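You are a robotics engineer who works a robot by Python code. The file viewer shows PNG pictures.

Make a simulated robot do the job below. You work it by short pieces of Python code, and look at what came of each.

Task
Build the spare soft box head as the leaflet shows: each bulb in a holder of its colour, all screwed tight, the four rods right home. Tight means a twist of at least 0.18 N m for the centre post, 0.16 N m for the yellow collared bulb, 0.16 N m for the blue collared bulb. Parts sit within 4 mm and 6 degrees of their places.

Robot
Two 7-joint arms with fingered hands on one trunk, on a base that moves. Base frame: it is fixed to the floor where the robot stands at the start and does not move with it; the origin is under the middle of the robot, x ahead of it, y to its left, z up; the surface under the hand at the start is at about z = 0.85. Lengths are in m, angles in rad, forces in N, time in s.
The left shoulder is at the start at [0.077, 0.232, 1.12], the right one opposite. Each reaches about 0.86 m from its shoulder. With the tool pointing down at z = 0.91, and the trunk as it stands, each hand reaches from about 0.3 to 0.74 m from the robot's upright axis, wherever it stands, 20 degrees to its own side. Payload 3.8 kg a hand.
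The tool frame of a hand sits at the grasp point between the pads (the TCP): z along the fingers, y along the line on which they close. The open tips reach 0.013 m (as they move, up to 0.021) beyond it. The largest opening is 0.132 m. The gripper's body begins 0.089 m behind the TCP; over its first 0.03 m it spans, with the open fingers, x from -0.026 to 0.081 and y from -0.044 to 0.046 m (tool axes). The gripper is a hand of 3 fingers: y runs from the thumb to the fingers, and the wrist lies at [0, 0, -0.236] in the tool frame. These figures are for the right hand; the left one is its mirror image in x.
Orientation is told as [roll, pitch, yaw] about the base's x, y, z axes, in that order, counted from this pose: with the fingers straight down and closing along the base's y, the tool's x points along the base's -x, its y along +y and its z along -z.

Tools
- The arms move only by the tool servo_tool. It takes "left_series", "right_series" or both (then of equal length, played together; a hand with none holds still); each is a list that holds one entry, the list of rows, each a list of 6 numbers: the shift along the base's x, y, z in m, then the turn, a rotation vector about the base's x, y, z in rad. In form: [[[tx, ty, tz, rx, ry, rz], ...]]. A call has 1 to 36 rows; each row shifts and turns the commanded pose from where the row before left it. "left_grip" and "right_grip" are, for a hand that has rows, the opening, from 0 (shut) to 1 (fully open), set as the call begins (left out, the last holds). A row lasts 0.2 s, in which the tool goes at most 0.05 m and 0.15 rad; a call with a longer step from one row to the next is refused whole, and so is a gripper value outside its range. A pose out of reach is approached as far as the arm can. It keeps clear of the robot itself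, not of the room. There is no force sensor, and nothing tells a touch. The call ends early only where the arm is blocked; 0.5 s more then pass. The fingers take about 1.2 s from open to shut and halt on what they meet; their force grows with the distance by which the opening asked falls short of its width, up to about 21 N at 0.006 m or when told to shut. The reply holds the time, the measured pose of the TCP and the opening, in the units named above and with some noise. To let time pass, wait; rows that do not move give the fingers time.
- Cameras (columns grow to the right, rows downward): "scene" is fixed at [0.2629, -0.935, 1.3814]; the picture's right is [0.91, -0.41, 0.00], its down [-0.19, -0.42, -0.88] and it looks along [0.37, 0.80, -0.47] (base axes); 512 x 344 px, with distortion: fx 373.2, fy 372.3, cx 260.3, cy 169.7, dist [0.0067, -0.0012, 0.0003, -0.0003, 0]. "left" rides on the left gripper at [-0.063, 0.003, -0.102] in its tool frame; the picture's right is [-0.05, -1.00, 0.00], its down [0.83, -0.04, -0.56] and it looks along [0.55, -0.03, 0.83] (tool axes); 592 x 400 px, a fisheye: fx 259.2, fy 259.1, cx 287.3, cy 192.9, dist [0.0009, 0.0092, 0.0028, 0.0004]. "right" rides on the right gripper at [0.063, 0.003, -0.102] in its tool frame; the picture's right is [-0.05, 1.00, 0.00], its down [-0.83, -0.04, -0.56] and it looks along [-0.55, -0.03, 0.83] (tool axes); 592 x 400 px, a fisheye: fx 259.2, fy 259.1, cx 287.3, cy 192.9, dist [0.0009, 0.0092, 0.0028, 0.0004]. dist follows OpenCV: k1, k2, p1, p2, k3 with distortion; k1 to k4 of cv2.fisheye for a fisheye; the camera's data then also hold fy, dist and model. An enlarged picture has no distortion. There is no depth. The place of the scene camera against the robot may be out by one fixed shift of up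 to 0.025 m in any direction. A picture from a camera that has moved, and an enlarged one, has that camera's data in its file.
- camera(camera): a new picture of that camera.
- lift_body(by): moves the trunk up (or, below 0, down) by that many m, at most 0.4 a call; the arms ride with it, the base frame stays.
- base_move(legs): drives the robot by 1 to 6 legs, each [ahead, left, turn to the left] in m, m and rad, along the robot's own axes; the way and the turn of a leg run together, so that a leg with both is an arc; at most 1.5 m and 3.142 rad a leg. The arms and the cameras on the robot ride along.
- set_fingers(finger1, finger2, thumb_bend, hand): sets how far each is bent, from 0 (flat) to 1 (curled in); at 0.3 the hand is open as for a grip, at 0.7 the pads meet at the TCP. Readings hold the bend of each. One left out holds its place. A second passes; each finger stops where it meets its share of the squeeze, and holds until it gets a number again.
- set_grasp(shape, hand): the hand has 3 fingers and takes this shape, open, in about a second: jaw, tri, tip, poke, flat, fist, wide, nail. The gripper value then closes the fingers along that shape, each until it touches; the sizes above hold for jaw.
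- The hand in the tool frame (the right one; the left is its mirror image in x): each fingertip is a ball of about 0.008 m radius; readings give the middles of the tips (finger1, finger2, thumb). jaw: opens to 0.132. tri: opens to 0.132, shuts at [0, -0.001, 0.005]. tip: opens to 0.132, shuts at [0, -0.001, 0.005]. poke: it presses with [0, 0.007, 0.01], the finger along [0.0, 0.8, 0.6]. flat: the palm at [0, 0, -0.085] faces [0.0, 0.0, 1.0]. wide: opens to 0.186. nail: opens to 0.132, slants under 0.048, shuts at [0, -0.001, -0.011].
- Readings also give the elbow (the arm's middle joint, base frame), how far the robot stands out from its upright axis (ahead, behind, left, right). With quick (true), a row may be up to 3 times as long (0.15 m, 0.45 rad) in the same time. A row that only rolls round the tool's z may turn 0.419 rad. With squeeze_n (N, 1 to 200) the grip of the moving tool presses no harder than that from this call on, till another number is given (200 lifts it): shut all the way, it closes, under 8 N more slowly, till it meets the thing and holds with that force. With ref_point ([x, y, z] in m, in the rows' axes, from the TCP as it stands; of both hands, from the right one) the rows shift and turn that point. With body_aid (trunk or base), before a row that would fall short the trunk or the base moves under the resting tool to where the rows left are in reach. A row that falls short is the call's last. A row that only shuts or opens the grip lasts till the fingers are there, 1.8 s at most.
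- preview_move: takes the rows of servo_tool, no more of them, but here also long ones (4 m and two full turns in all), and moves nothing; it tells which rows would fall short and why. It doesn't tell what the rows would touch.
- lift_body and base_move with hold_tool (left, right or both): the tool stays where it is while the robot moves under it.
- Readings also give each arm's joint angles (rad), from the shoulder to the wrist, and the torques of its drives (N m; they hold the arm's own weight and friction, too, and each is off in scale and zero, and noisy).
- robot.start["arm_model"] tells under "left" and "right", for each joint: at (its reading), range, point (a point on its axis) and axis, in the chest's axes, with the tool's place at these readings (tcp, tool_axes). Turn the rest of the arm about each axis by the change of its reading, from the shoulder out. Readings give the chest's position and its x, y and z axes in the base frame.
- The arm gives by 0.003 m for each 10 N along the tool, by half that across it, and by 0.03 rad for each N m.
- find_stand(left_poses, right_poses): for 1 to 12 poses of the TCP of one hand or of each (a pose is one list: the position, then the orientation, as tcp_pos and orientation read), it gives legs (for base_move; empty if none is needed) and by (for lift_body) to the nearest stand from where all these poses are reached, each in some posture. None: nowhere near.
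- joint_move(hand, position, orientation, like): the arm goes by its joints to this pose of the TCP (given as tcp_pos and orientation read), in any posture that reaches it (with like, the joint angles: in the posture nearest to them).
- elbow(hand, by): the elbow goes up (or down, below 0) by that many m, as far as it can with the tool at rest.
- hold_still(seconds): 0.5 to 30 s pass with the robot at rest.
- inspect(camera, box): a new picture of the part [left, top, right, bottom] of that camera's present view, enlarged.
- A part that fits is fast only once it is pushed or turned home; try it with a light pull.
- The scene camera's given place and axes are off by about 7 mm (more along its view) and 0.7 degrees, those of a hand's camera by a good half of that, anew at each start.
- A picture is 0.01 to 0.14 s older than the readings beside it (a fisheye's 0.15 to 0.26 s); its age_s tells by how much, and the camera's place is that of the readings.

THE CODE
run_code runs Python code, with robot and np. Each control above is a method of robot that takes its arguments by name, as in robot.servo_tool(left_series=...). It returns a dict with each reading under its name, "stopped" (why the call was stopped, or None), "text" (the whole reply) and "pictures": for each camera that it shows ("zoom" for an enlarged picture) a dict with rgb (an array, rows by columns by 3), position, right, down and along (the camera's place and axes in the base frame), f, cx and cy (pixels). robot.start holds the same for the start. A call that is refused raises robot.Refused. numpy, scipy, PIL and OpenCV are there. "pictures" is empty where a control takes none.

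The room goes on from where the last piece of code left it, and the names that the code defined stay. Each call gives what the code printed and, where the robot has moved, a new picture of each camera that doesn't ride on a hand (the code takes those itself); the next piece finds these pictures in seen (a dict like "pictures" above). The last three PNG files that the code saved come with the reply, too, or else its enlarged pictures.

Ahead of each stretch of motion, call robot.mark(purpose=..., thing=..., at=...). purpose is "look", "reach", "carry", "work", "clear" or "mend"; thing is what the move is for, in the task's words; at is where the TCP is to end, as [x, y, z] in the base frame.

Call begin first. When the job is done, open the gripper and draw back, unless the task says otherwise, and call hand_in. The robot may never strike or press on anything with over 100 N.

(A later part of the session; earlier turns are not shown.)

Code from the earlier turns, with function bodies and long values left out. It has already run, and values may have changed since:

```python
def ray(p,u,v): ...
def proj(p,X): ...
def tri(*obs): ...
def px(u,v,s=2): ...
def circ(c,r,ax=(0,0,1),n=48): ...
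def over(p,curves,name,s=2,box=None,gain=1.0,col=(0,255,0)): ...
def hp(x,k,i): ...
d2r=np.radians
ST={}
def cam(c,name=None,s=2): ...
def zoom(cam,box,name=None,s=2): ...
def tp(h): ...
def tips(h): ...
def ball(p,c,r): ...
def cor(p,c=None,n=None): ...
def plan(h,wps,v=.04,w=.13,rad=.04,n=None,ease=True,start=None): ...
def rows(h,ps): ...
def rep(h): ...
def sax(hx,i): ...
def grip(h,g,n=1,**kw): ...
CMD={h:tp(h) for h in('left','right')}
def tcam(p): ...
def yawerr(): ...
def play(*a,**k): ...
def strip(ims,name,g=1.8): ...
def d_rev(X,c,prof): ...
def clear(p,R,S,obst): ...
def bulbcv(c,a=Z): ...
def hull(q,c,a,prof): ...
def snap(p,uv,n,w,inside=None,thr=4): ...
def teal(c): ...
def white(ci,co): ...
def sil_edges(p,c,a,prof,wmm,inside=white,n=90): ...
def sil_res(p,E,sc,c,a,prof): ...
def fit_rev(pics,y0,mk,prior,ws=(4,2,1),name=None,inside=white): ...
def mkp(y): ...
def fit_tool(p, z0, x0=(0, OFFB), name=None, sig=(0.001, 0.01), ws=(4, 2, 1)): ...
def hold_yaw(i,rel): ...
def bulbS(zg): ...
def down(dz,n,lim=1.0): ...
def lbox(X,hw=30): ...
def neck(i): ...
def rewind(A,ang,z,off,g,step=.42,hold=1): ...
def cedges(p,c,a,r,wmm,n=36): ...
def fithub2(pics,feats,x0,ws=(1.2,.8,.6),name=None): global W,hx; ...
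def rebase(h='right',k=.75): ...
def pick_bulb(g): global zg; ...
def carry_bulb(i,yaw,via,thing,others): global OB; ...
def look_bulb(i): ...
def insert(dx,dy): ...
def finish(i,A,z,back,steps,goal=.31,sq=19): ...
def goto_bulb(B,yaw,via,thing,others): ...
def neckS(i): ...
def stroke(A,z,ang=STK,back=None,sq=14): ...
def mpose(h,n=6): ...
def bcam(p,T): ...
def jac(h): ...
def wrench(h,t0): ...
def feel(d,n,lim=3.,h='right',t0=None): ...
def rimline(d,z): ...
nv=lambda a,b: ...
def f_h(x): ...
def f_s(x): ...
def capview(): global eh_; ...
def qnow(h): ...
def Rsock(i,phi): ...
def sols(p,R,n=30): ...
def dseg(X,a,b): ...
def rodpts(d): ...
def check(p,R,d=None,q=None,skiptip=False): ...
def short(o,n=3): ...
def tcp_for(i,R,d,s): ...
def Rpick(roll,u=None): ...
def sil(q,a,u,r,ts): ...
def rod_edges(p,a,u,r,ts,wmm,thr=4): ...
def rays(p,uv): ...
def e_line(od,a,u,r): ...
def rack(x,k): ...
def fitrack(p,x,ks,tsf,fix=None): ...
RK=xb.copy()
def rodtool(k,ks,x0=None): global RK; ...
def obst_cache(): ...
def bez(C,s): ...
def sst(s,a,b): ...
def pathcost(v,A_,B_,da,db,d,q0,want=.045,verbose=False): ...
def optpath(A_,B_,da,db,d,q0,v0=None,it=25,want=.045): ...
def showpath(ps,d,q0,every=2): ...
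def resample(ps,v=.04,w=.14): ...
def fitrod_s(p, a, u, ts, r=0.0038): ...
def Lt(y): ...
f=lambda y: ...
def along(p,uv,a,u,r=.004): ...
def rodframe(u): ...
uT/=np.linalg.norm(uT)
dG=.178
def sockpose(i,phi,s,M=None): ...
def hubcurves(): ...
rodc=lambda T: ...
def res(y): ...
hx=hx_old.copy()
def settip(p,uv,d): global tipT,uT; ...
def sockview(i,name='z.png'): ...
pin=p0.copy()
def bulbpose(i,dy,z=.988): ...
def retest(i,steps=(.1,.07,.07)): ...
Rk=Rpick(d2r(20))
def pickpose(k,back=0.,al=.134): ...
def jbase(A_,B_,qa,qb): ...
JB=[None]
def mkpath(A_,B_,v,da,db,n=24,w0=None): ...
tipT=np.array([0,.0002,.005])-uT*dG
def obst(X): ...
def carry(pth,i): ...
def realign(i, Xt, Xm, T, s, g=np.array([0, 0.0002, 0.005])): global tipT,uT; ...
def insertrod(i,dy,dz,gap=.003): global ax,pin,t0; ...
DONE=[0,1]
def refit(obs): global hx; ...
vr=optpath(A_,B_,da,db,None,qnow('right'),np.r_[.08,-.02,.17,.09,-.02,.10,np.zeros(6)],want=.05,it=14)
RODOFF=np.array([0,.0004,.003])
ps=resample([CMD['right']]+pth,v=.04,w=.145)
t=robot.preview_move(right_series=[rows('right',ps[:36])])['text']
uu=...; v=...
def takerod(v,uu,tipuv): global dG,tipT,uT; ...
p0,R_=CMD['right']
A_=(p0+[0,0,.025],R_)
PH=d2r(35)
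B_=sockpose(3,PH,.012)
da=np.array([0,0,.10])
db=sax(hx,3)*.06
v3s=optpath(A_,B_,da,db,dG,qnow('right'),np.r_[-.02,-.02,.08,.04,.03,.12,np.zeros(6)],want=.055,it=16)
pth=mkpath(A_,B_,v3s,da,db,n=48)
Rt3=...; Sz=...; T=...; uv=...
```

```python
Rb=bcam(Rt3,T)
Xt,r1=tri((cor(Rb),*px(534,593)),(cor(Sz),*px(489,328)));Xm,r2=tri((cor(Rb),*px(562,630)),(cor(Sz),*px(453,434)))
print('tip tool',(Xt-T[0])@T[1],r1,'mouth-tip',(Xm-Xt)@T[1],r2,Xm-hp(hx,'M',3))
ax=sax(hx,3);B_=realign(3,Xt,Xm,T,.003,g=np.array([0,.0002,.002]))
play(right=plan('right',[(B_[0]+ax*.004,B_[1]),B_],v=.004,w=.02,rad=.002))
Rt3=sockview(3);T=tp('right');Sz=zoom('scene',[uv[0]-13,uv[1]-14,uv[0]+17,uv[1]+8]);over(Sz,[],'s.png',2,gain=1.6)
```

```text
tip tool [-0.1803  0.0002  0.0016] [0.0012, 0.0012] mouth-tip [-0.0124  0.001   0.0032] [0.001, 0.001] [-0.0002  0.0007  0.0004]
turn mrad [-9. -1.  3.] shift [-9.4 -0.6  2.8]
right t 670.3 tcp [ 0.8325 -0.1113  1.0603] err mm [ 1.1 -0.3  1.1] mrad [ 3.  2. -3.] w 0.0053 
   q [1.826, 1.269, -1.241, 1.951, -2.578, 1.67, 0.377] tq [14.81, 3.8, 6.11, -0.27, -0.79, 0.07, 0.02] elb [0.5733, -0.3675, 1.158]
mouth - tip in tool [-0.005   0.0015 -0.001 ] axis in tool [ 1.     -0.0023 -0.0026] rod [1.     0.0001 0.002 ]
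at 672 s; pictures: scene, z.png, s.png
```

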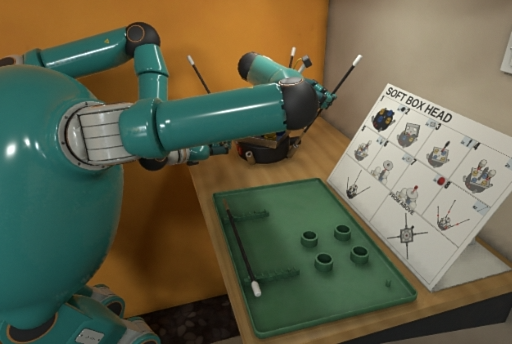

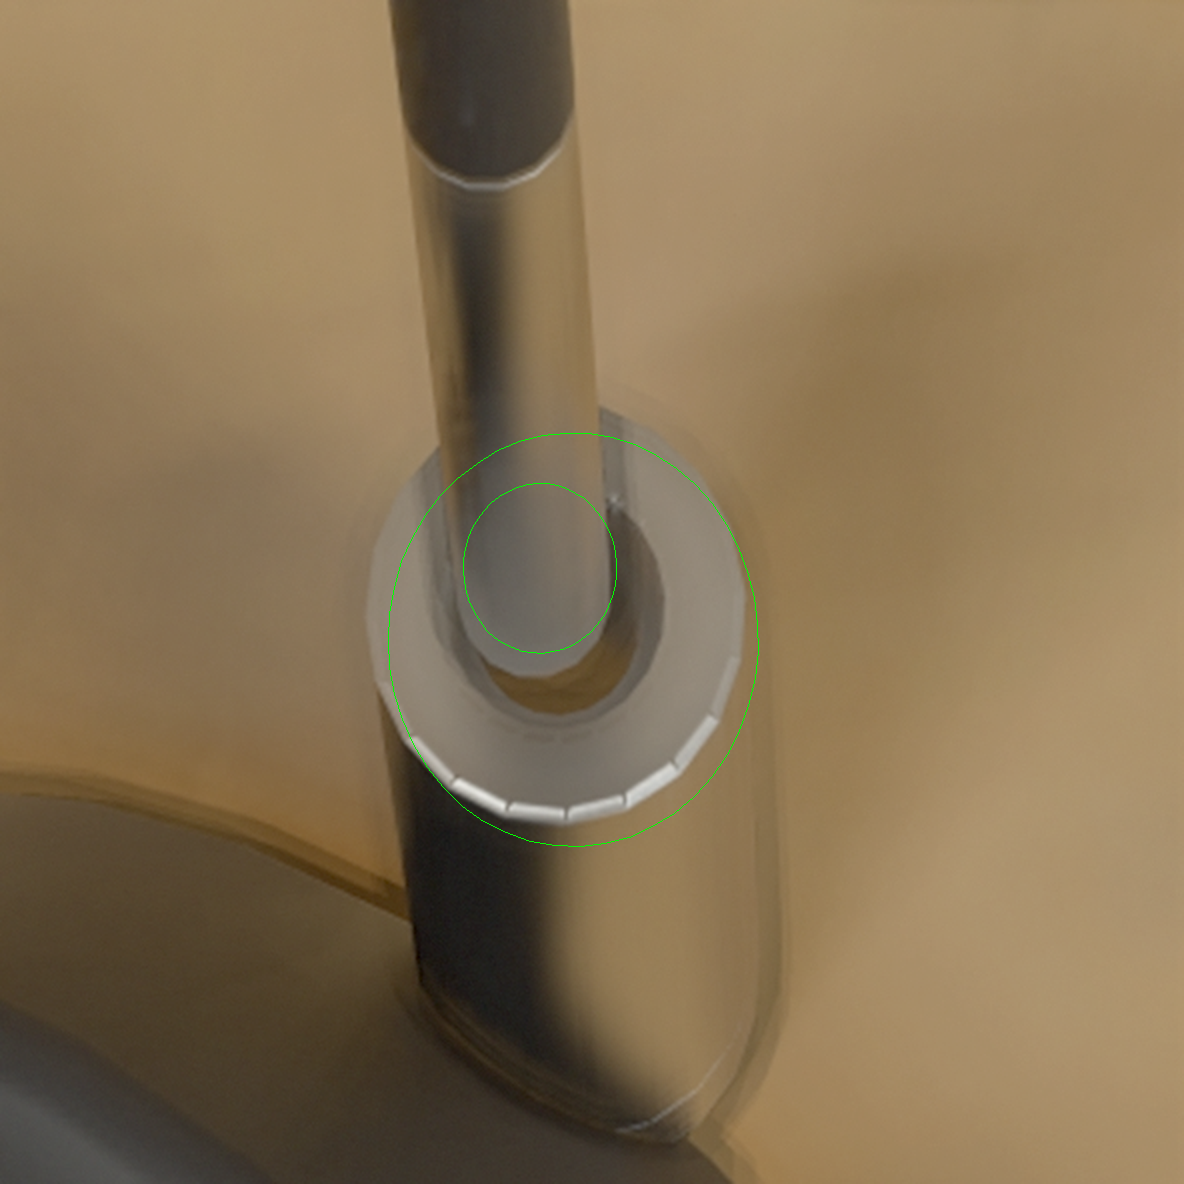

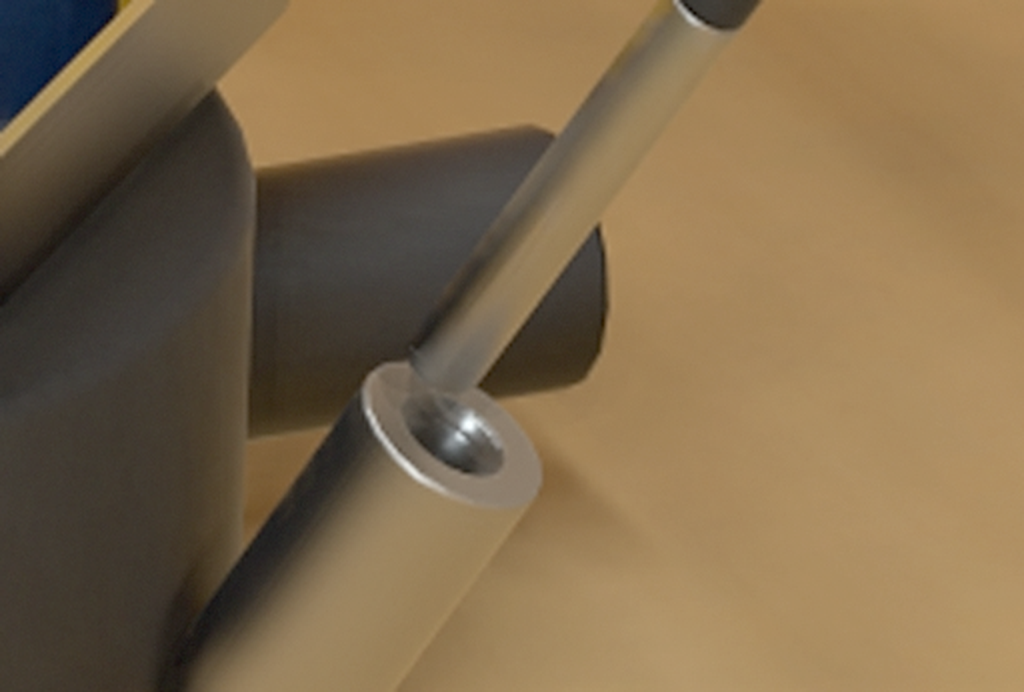

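```python
Rb=bcam(Rt3,T)
Xt,r1=tri((cor(Rb),*px(534,593)),(cor(Sz),*px(446,367)));Xm,r2=tri((cor(Rb),*px(556,601)),(cor(Sz),*px(453,434)))
print('tip tool',(Xt-T[0])@T[1],r1,'mouth-tip',(Xm-Xt)@T[1],r2,Xm-hp(hx,'M',3))
o1,d1=ray(cor(Rb),*px(556,601));o2,d2=ray(cor(Sz),*px(453,434));print(d1@T[1],d2@T[1])
over(Sz,[circ(Xm+ax*s_,.004,ax) for s_ in(.003,.006,.056)]+[np.array([Xm-ax*.04,Xm+ax*.06])],'s.png',2,gain=1.6)
```

```text
tip tool [-0.1787 -0.0005 -0.0015] [0.0013, 0.0013] mouth-tip [-0.0065  0.0012  0.0033] [0.0003, 0.0003] [ 0.0013  0.0007 -0.0002]
[-0.9224 -0.0276  0.3853] [-0.5062 -0.7298  0.4595]
at 672 s; pictures: s.png
```

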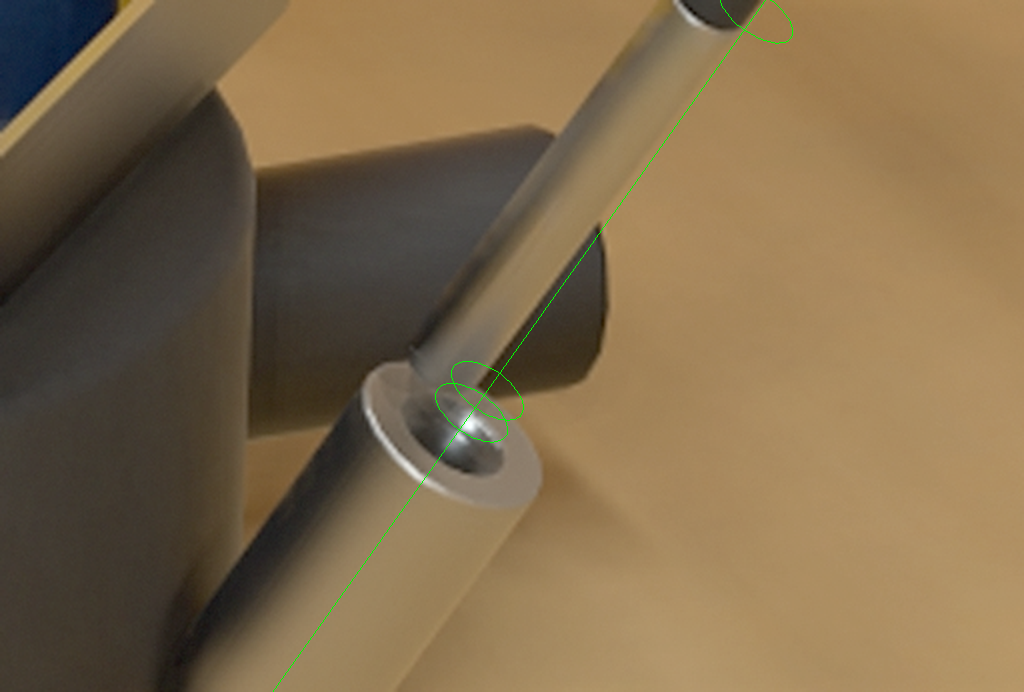

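```python
p0,R_=CMD['right'];q=p0+R_@[0,.0008,.0037]
play(right=plan('right',[(q-ax*.002,R_),(q-ax*.005,R_)],v=.003,rad=.001))
Rt3=sockview(3);T=tp('right');Sz=zoom('scene',[uv[0]-13,uv[1]-14,uv[0]+17,uv[1]+8]);over(Sz,[np.array([Xm-ax*.04,Xm+ax*.06])],'s.png',2,gain=1.6)
```

```text
right t 674.7 tcp [ 0.833  -0.1105  1.0544] err mm [ 0.2 -0.1  1.3] mrad [ 3.  1. -2.] w 0.0056 
   q [1.815, 1.265, -1.244, 1.946, -2.588, 1.663, 0.384] tq [12.26, 3.26, 5.24, 0.7, -0.15, -0.21, 0.06] elb [0.5752, -0.3704, 1.1549]
mouth - tip in tool [ 0.0003  0.0007 -0.004 ] axis in tool [ 1.     -0.0025 -0.0012] rod [1.     0.0001 0.002 ]
at 676 s; pictures: scene, z.png, s.png
```

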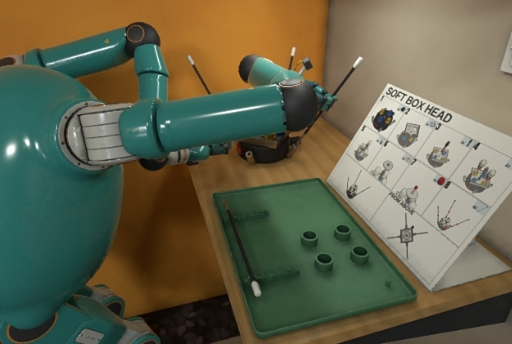

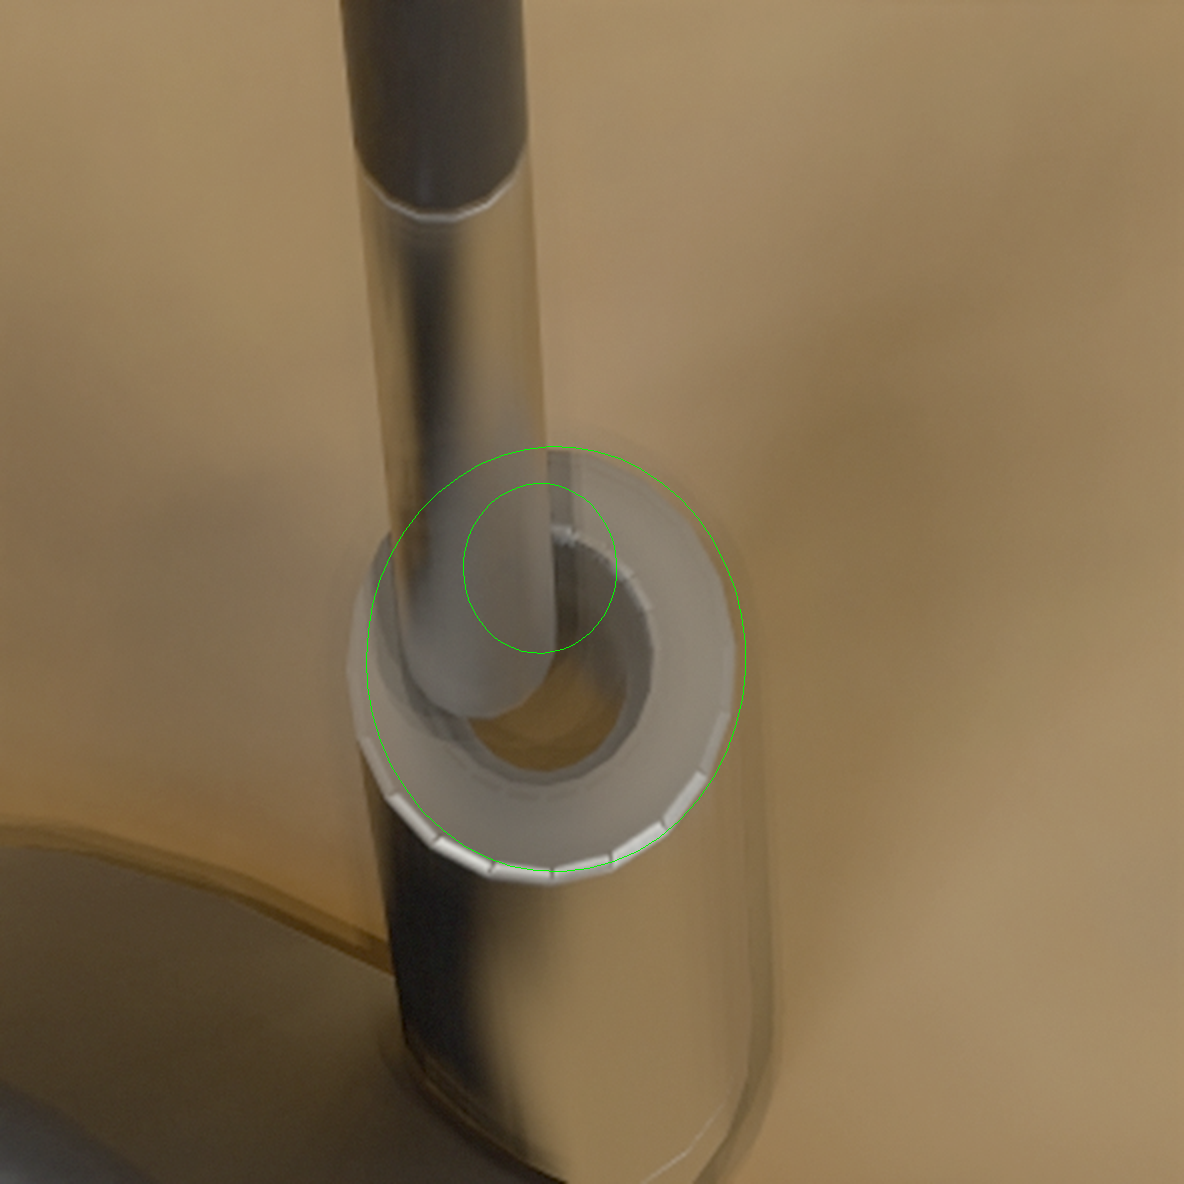

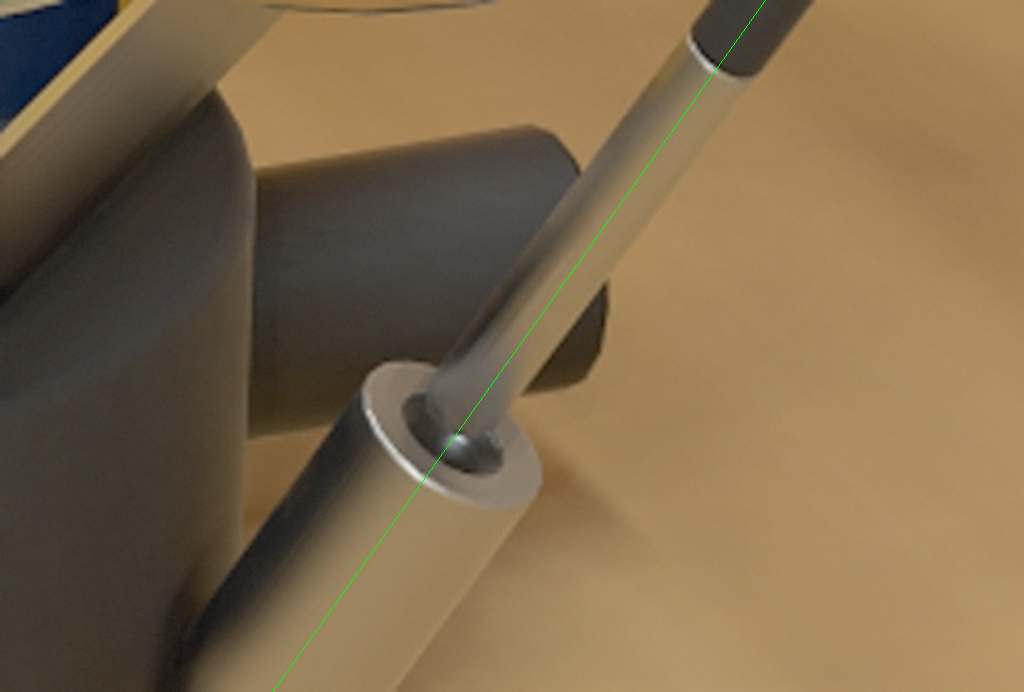

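```python
print(CMD['right'], tp('right'))
```

```text
(array([ 0.8328, -0.1104,  1.0531]), array([[ 0.3314, -0.277 ,  0.9019],
       [-0.3682, -0.9181, -0.1467],
       [ 0.8687, -0.2835, -0.4063]])) (array([ 0.833 , -0.1105,  1.0544]), array([[ 0.3311, -0.2792,  0.9013],
       [-0.3714, -0.9167, -0.1476],
       [ 0.8674, -0.2859, -0.4073]]))
at 676 s; pictures: none, as the robot has not moved
```

```python
ax=sax(hx,3);p0,R_=CMD['right'];t0=np.array(ST['right_joint torques'])
robot.mark(purpose='mend',thing='rod',at=(p0+ax*.003).tolist())
play(right=plan('right',[(p0+ax*.003,R_)],v=.003),show=False);rep('right');print(wrench('right',t0))
Rt=sockview(3,'a.png')
S=cam('scene');print([k for k in S.keys()])
```

```text
right t 676.9 tcp [ 0.8339 -0.1112  1.0561] err mm [0.1 0.3 0.4] mrad [ 2.  3. -2.] w 0.0057 
   q [1.815, 1.269, -1.243, 1.946, -2.585, 1.658, 0.379] tq [14.72, 4.7, 6.1, -0.24, -0.88, 0.06, 0.05] elb [0.5768, -0.37, 1.1539]
[-0.8525  1.0963 -3.8106  0.0004 -0.0667  0.0071]
mouth - tip in tool [-0.0018  0.0005 -0.0039] axis in tool [ 1.     -0.001  -0.0035] rod [1.     0.0001 0.002 ]
['position', 'right', 'down', 'along', 'f', 'cx', 'cy', 'fy', 'dist', 'model', 'age_s', 'rgb', 'cam']
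at 678 s; pictures: scene, a.png
```

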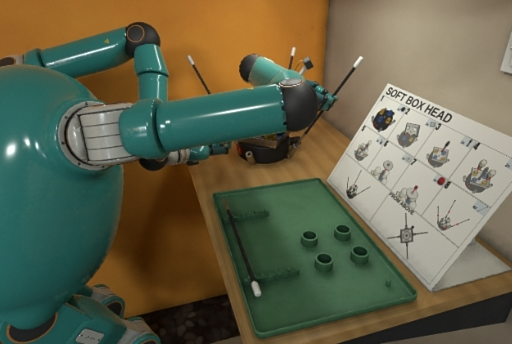

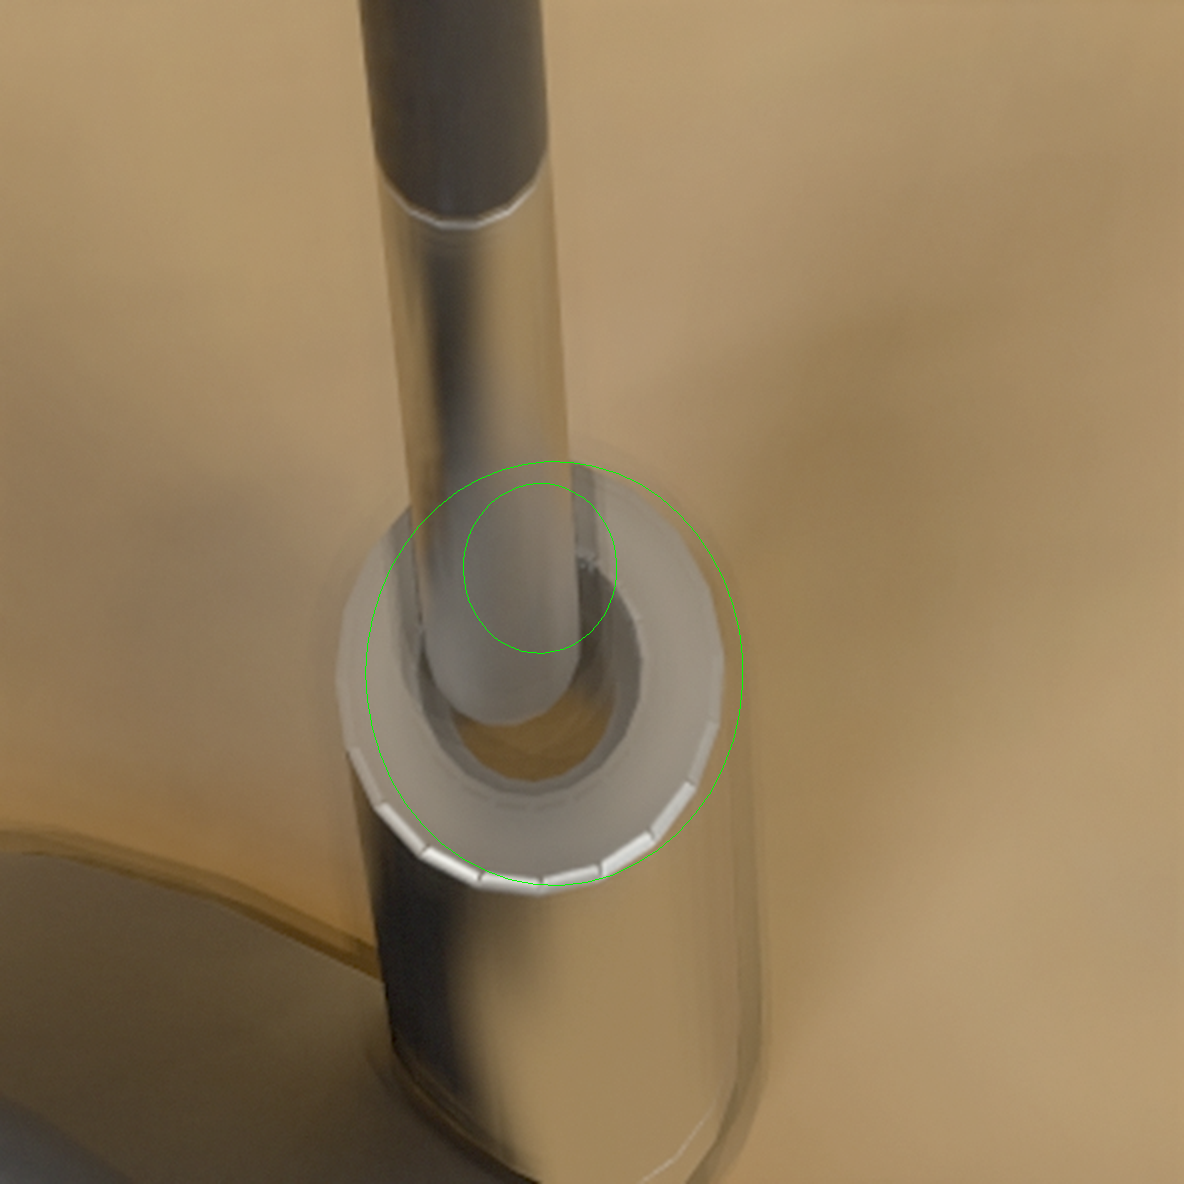

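```python
print(uv)
z=zoom('scene',[uv[0]-13,uv[1]-14,uv[0]+17,uv[1]+8],'b.png',2)
```

```text
[295.9442 145.9304]
at 680 s; pictures: b.png
```

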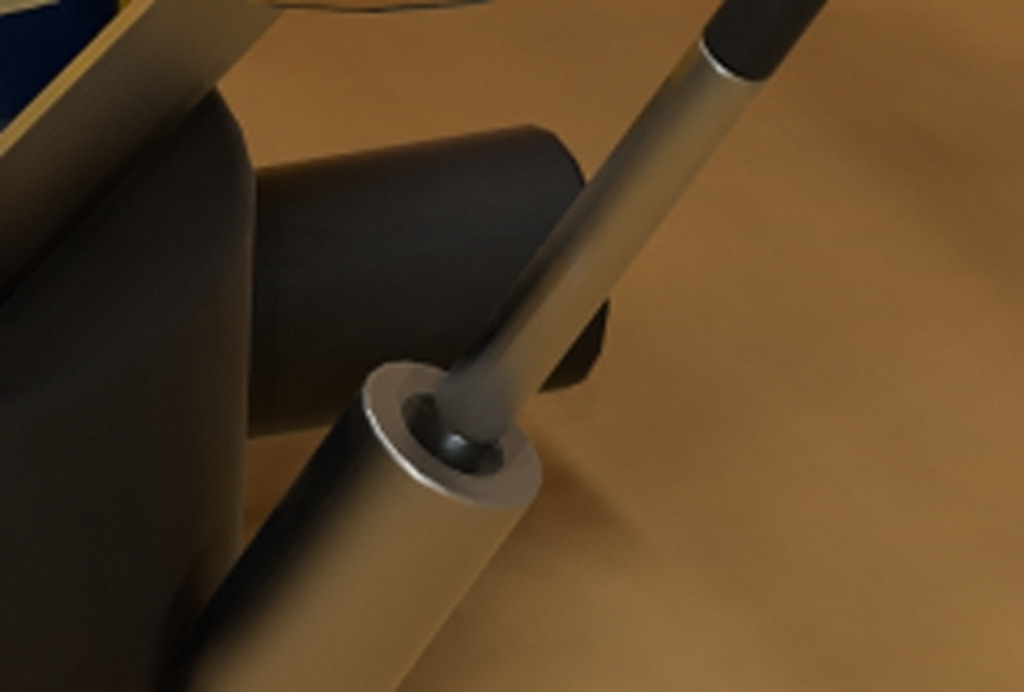

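```python
def insertrod(i,dy,dz,gap=.003,deep=.042):
    global pin,t0,ax
    ax=sax(hx,i);p0,R_=CMD['right'];q=p0+R_@[0,dy,dz];pin=tp('right')[0]-ax*gap;t0=np.array(ST['right_joint torques'])
    robot.mark(purpose='work',thing='rod',at=(q-ax*(.04+gap)).tolist())
    play(right=plan('right',[(q-ax*.0003,R_),(q-ax*(gap+.006),R_)],v=.003,rad=.001),show=False);F=wrench('right',t0)[:3]@ax;print('entry F',round(F,1),'depth',(pin-tp('right')[0])@ax)
    if F>2.5:return False
    play(right=plan('right',[(q-ax*(gap+deep),R_)],v=.009),show=False);F=wrench('right',t0)[:3]@ax;print('F',round(F,1),'depth',(pin-tp('right')[0])@ax)
    return True
ok=insertrod(3,.0015,-.0006,.0025);print(ok,wrench('right',t0))
strip([zoom('right',[255,295,325,365])['rgb'],zoom('scene',[uv[0]-13,uv[1]-14,uv[0]+17,uv[1]+8])['rgb']],'z.png',1.7)
```

```text
entry F 0.4 depth 0.006255948224796829
F 6.7 depth 0.03800261014577012
True [ 1.7316 -2.6504  5.8799  0.0255  0.0664  0.026 ]
Traceback (most recent call last):
  File "code193", line 10, in <module>
    strip([zoom('right',[255,295,325,365])['rgb'],zoom('scene',[uv[0]-13,uv[1]-14,uv[0]+17,uv[1]+8])['rgb']],'z.png',1.7)
    ~~~~~^^^^^^^^^^^^^^^^^^^^^^^^^^^^^^^^^^^^^^^^^^^^^^^^^^^^^^^^^^^^^^^^^^^^^^^^^^^^^^^^^^^^^^^^^^^^^^^^^^^^^^^^^^^^^^^^
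  File "code59", line 9, in strip
    def strip(ims,name,g=1.8): Image.fromarray((255*(np.hstack(ims)/255.)**(1/g)).astype('uint8')).save(name)
                                                     ~~~~~~~~~^^^^^
ValueError: all the input array dimensions except for the concatenation axis must match exactly, but along dimension 0, the array at index 0 has size 592 and the array at index 1 has size 346
at 683 s; pictures: scene, 1062_zoom.png, 1063_zoom.png
```

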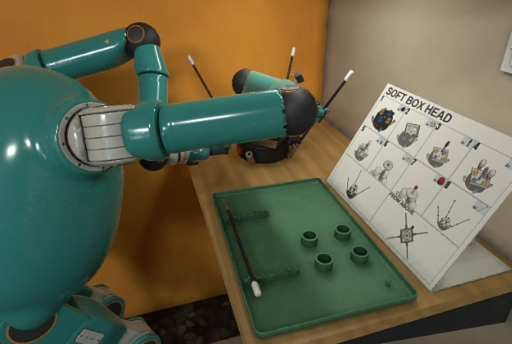

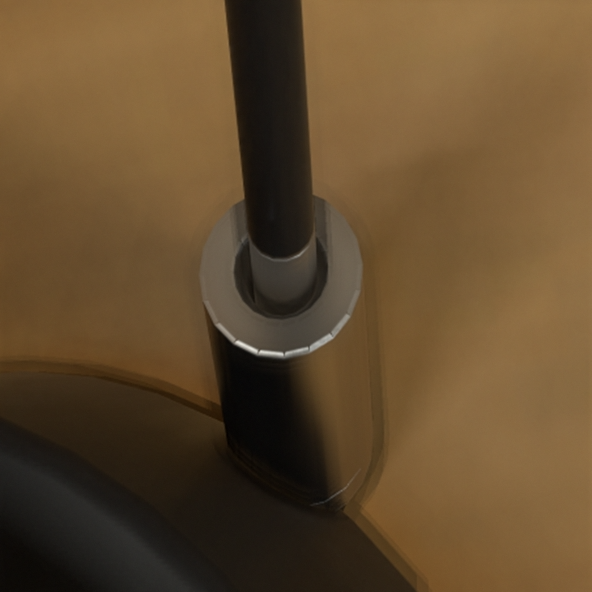

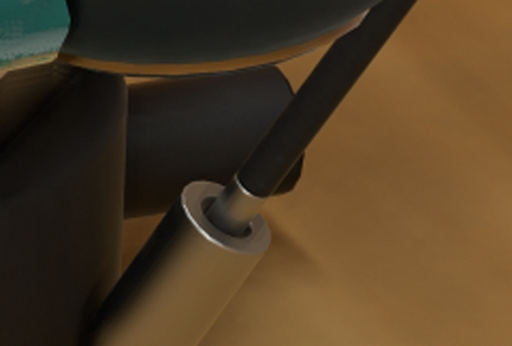

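```python
DONE[:]=[0,1,3]
p0,R_=CMD['right'];ax=sax(hx,3)
A_=(p0-R_[:,2]*.018+ax*.006,R_);B_=pickpose(1,.012)
print(B_, short(check(*pickpose(1,0.)),6))
JB[0]=jbase(A_,B_,qnow('right'),[1.9,2.2,-1.8,2.2,-1.2,1.45,.83])
da=-R_[:,2]*.04+np.array([0,0,.05]);db=-Rk[:,2]*.07
showpath(mkpath(A_,B_,np.zeros(12),da,db),None,qnow('right'))
```

```text
(array([ 0.4677, -0.3732,  0.885 ]), array([[-0.1417, -0.9302, -0.3386],
       [-0.9899,  0.1332,  0.0485],
       [ 0.    ,  0.342 , -0.9397]])) table -22 larm 221 torso 231 leaf 239 pan 319 hub 330
joints [ 1.81  1.22 -1.29  2.03 -2.62  1.75  0.48] [ 1.9   2.3  -1.78  2.33 -1.19  1.46  0.9 ]
0 [ 0.8  -0.1   1.03] tip [ 0.8  -0.1   1.03] [ 1.81  1.22 -1.29  2.03 -2.62  1.75  0.48] 0.0 rod3 0 hub 39 larm 75
2 [ 0.78 -0.1   1.04] tip [ 0.78 -0.1   1.04] [ 1.83  1.25 -1.26  2.1  -2.57  1.81  0.48] 0.0 rod3 19 hub 58 larm 76
4 [ 0.76 -0.12  1.04] tip [ 0.76 -0.12  1.04] [ 1.83  1.29 -1.23  2.19 -2.48  1.89  0.52] 0.0 rod3 43 hub 69 larm 72
6 [ 0.73 -0.15  1.03] tip [ 0.73 -0.15  1.03] [ 1.81  1.32 -1.19  2.26 -2.34  1.97  0.59] 0.0 larm 68 hub 73 rod3 76
8 [ 0.69 -0.18  1.01] tip [ 0.69 -0.18  1.01] [ 1.9   1.38 -1.28  2.3  -2.12  1.98  0.74] 0.0 larm 72 hub 86 pan 105
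10 [ 0.66 -0.2   0.99] tip [ 0.66 -0.2   0.99] [ 1.91  1.45 -1.28  2.31 -1.9   1.97  0.85] 0.0 larm 88 table 95 hub 109
12 [ 0.63 -0.23  0.98] tip [ 0.63 -0.23  0.98] [ 1.88  1.53 -1.24  2.29 -1.69  1.94  0.95] 0.0 table 81 larm 116 pan 136
14 [ 0.6  -0.26  0.96] tip [ 0.6  -0.26  0.96] [ 1.83  1.66 -1.22  2.27 -1.5   1.87  1.02] 0.0 table 69 larm 142 pan 167
16 [ 0.57 -0.29  0.95] tip [ 0.57 -0.29  0.95] [ 1.78  1.82 -1.23  2.26 -1.34  1.76  1.04] 0.0 table 59 larm 170 leaf 194
18 [ 0.54 -0.32  0.94] tip [ 0.54 -0.32  0.94] [ 1.72  1.99 -1.28  2.26 -1.21  1.64  1.01] 0.0 table 45 larm 198 leaf 204
20 [ 0.51 -0.35  0.93] tip [ 0.51 -0.35  0.93] [ 1.67  2.15 -1.37  2.27 -1.11  1.53  0.94] 0.0 table 31 larm 211 leaf 216
22 [ 0.48 -0.37  0.91] tip [ 0.48 -0.37  0.91] [ 1.63  2.26 -1.46  2.29 -1.08  1.44  0.87] 0.0 table 13 larm 219 leaf 229
24 [ 0.47 -0.37  0.89] tip [ 0.47 -0.37  0.89] [ 1.59  2.29 -1.54  2.33 -1.12  1.35  0.85] 0.0 table -11 larm 221 torso 232
at 683 s; pictures: none, as the robot has not moved
```

```python
a,u=rack(RK,1);g=a+u*.134
z=zoom('scene',[205,185,315,325]);
n_=np.array([u[1],-u[0],0])
over(z,[np.array([a+u*t for t in np.linspace(-.01,.31,9)]),[g]],'b.png',3,gain=1.6)
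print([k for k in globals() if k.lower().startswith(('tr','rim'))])
print(g,n_)
```

```text
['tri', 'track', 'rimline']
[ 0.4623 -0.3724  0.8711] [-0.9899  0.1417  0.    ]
at 685 s; pictures: b.png
```

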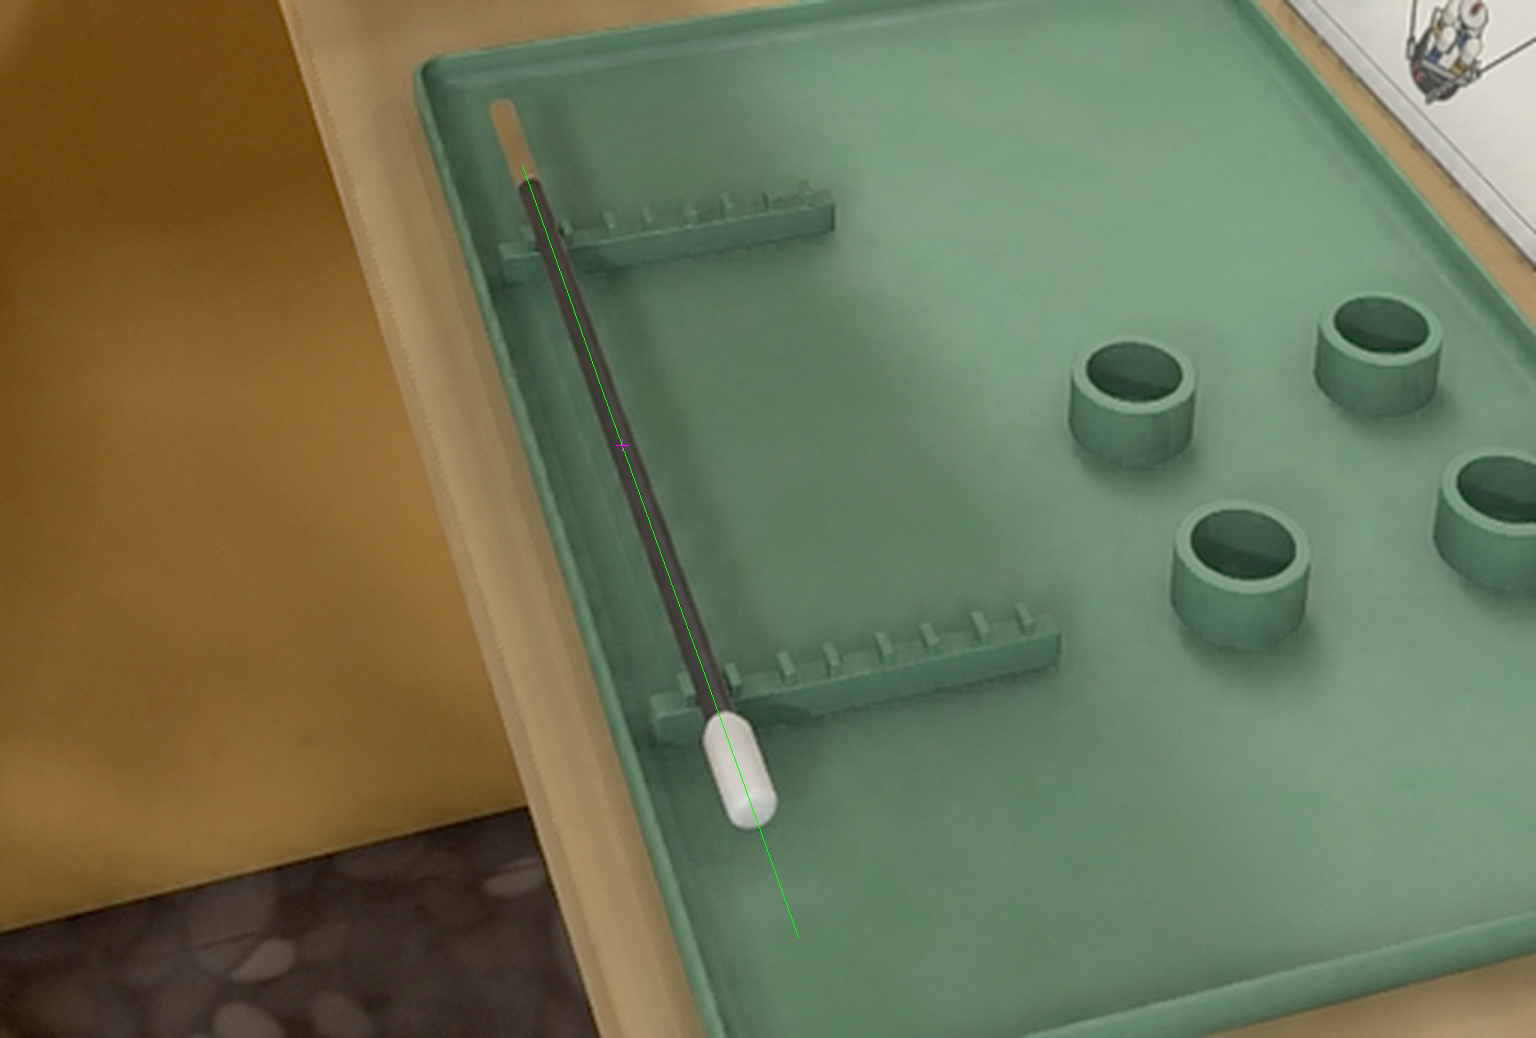

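```python
p0,R_=CMD['right']
A_=(p0-R_[:,2]*.018+ax*.006,R_)
pth=mkpath(A_,B_,np.r_[0,0,.02,0,0,.02,np.zeros(6)],da,db)
showpath(pth,None,qnow('right'),4)
robot.mark(purpose='clear',thing='rod',at=A_[0].tolist())
play(right=[(p0+ax*.001,R_),(p0+ax*.0018,R_)],show=False);print(wrench('right',t0)[:3])
grip('right',.2,n=2,show=False)
z3=zoom('scene',[uv[0]-13,uv[1]-14,uv[0]+17,uv[1]+8],'b.png',1.5)
ps=resample([CMD['right']]+pth,v=.038,w=.135);print(len(ps))
t=robot.preview_move(right_series=[rows('right',ps[:36])])['text'];print(t)
print(ST['right_fingertips'],ST['right_gripper_width'])
```

```text
0 [ 0.8  -0.1   1.03] tip [ 0.8  -0.1   1.03] [ 1.81  1.22 -1.29  2.03 -2.62  1.75  0.48] 0.0 rod3 0 hub 39 larm 75
4 [ 0.76 -0.12  1.05] tip [ 0.76 -0.12  1.05] [ 1.84  1.29 -1.23  2.19 -2.47  1.89  0.52] 0.0 rod3 44 hub 71 larm 73
8 [ 0.69 -0.18  1.02] tip [ 0.69 -0.18  1.02] [ 1.94  1.39 -1.29  2.3  -2.09  1.98  0.72] 0.0 larm 74 hub 91 rod3 111
12 [ 0.63 -0.23  0.99] tip [ 0.63 -0.23  0.99] [ 1.94  1.54 -1.27  2.29 -1.66  1.95  0.94] 0.0 table 93 larm 119 pan 143
16 [ 0.57 -0.29  0.96] tip [ 0.57 -0.29  0.96] [ 1.84  1.82 -1.27  2.25 -1.32  1.78  1.03] 0.0 table 69 larm 174 leaf 199
20 [ 0.51 -0.35  0.93] tip [ 0.51 -0.35  0.93] [ 1.73  2.15 -1.4   2.27 -1.11  1.56  0.95] 0.0 table 35 larm 211 leaf 217
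24 [ 0.47 -0.37  0.89] tip [ 0.47 -0.37  0.89] [ 1.64  2.29 -1.58  2.33 -1.13  1.37  0.86] 0.0 table -11 larm 221 torso 232
[ 2.2802 -1.4769  2.9345]
19
every row is in reach
right fingertips at the last pose, as now bent (base frame): [[0.445, -0.382, 0.888], [0.448, -0.359, 0.888], [0.487, -0.376, 0.874]]
[[0.0123, 0.0216, 0.0049], [-0.0117, 0.0208, 0.0045], [0.0008, -0.022, 0.004]] 0.0266
at 688 s; pictures: scene, b.png
```

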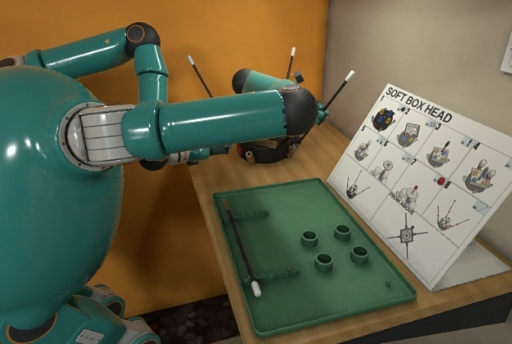

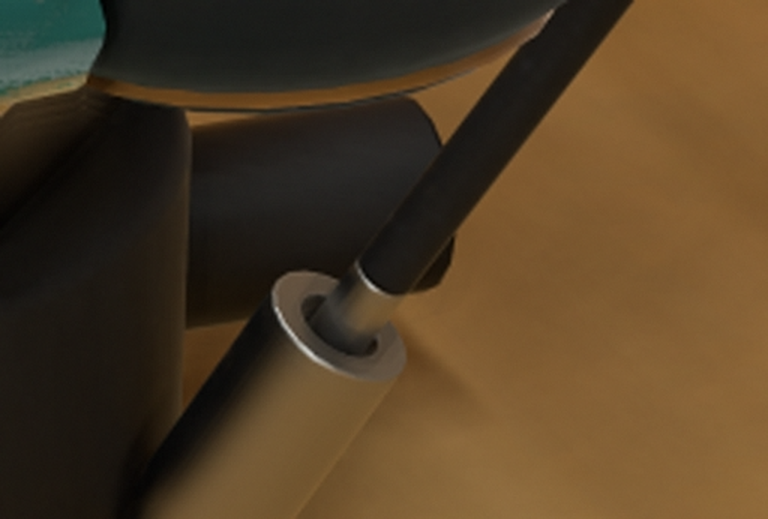

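```python
robot.mark(purpose='reach',thing='rod',at=pickpose(1)[0].tolist())
play(right=ps);rep('right')
pz=tcam(zoom('right',[150,40,430,380]))
T=tp('right');pb=bcam(pz,T)
a,u=rack(RK,1)
over(pb,[np.array([a+u*t for t in np.linspace(-.047,.27,19)])],'z.png',2,gain=1.6)
```

```text
right t 692.9 tcp [ 0.4663 -0.3751  0.8859] err mm [-1.4 -1.9  0.9] mrad [5. 0. 2.] w 0.0267 
   q [1.824, 2.306, -1.71, 2.33, -1.166, 1.438, 0.871] tq [1.57, 2.09, 4.16, -0.44, 0.16, 0.15, 0.03] elb [0.3295, -0.5685, 1.2082]
right t 692.9 tcp [ 0.4663 -0.3751  0.8859] err mm [-1.4 -1.9  0.9] mrad [5. 0. 2.] w 0.0267 
   q [1.824, 2.306, -1.71, 2.33, -1.166, 1.438, 0.871] tq [1.57, 2.09, 4.16, -0.44, 0.16, 0.15, 0.03] elb [0.3295, -0.5685, 1.2082]
at 693 s; pictures: scene, z.png
```

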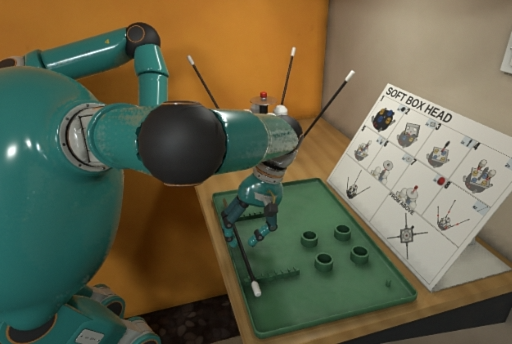

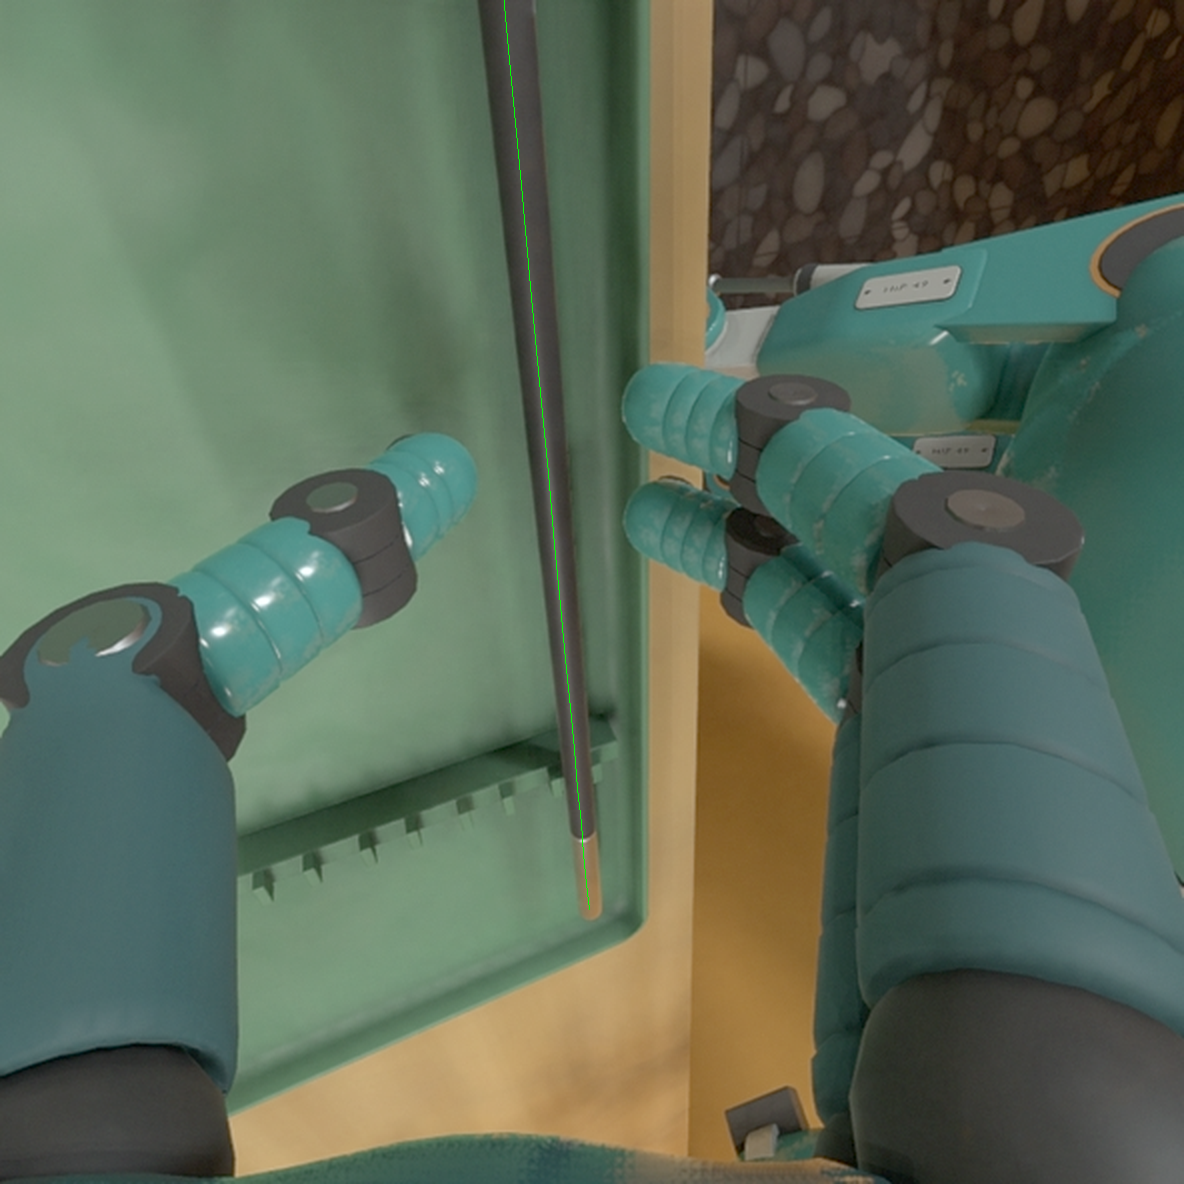

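```python
T=tp('right');pz=bcam(zoom('right',[150,40,430,380]),T)
x=fitrack(pz,RK,(1,),lambda j:np.r_[.003,.008,.035,.05,.07,.09,np.linspace(.11,.205,12)],fix=RK[1])
a,u=rack(x,1);X=a+u*((T[0]-a)@u);v,uu=(X-T[0])@T[1],u@T[1];print('rod in tool',v,uu)
Sz=zoom('scene',[218,212,268,254])
over(Sz,[ball(Sz,t,.008) for t in tips('right')]+list(sil(cor(Sz),a,u,.0038,np.linspace(.05,.22,5))),'s.png',2,gain=1.6)
```

```text
[ 0.001   0.8711 -1.7132  0.0038  0.026 ] 37 8.109231251285506e-05
rod in tool [ 0.0001 -0.0007  0.0155] [ 1.      0.0041 -0.0038]
at 697 s; pictures: s.png
```

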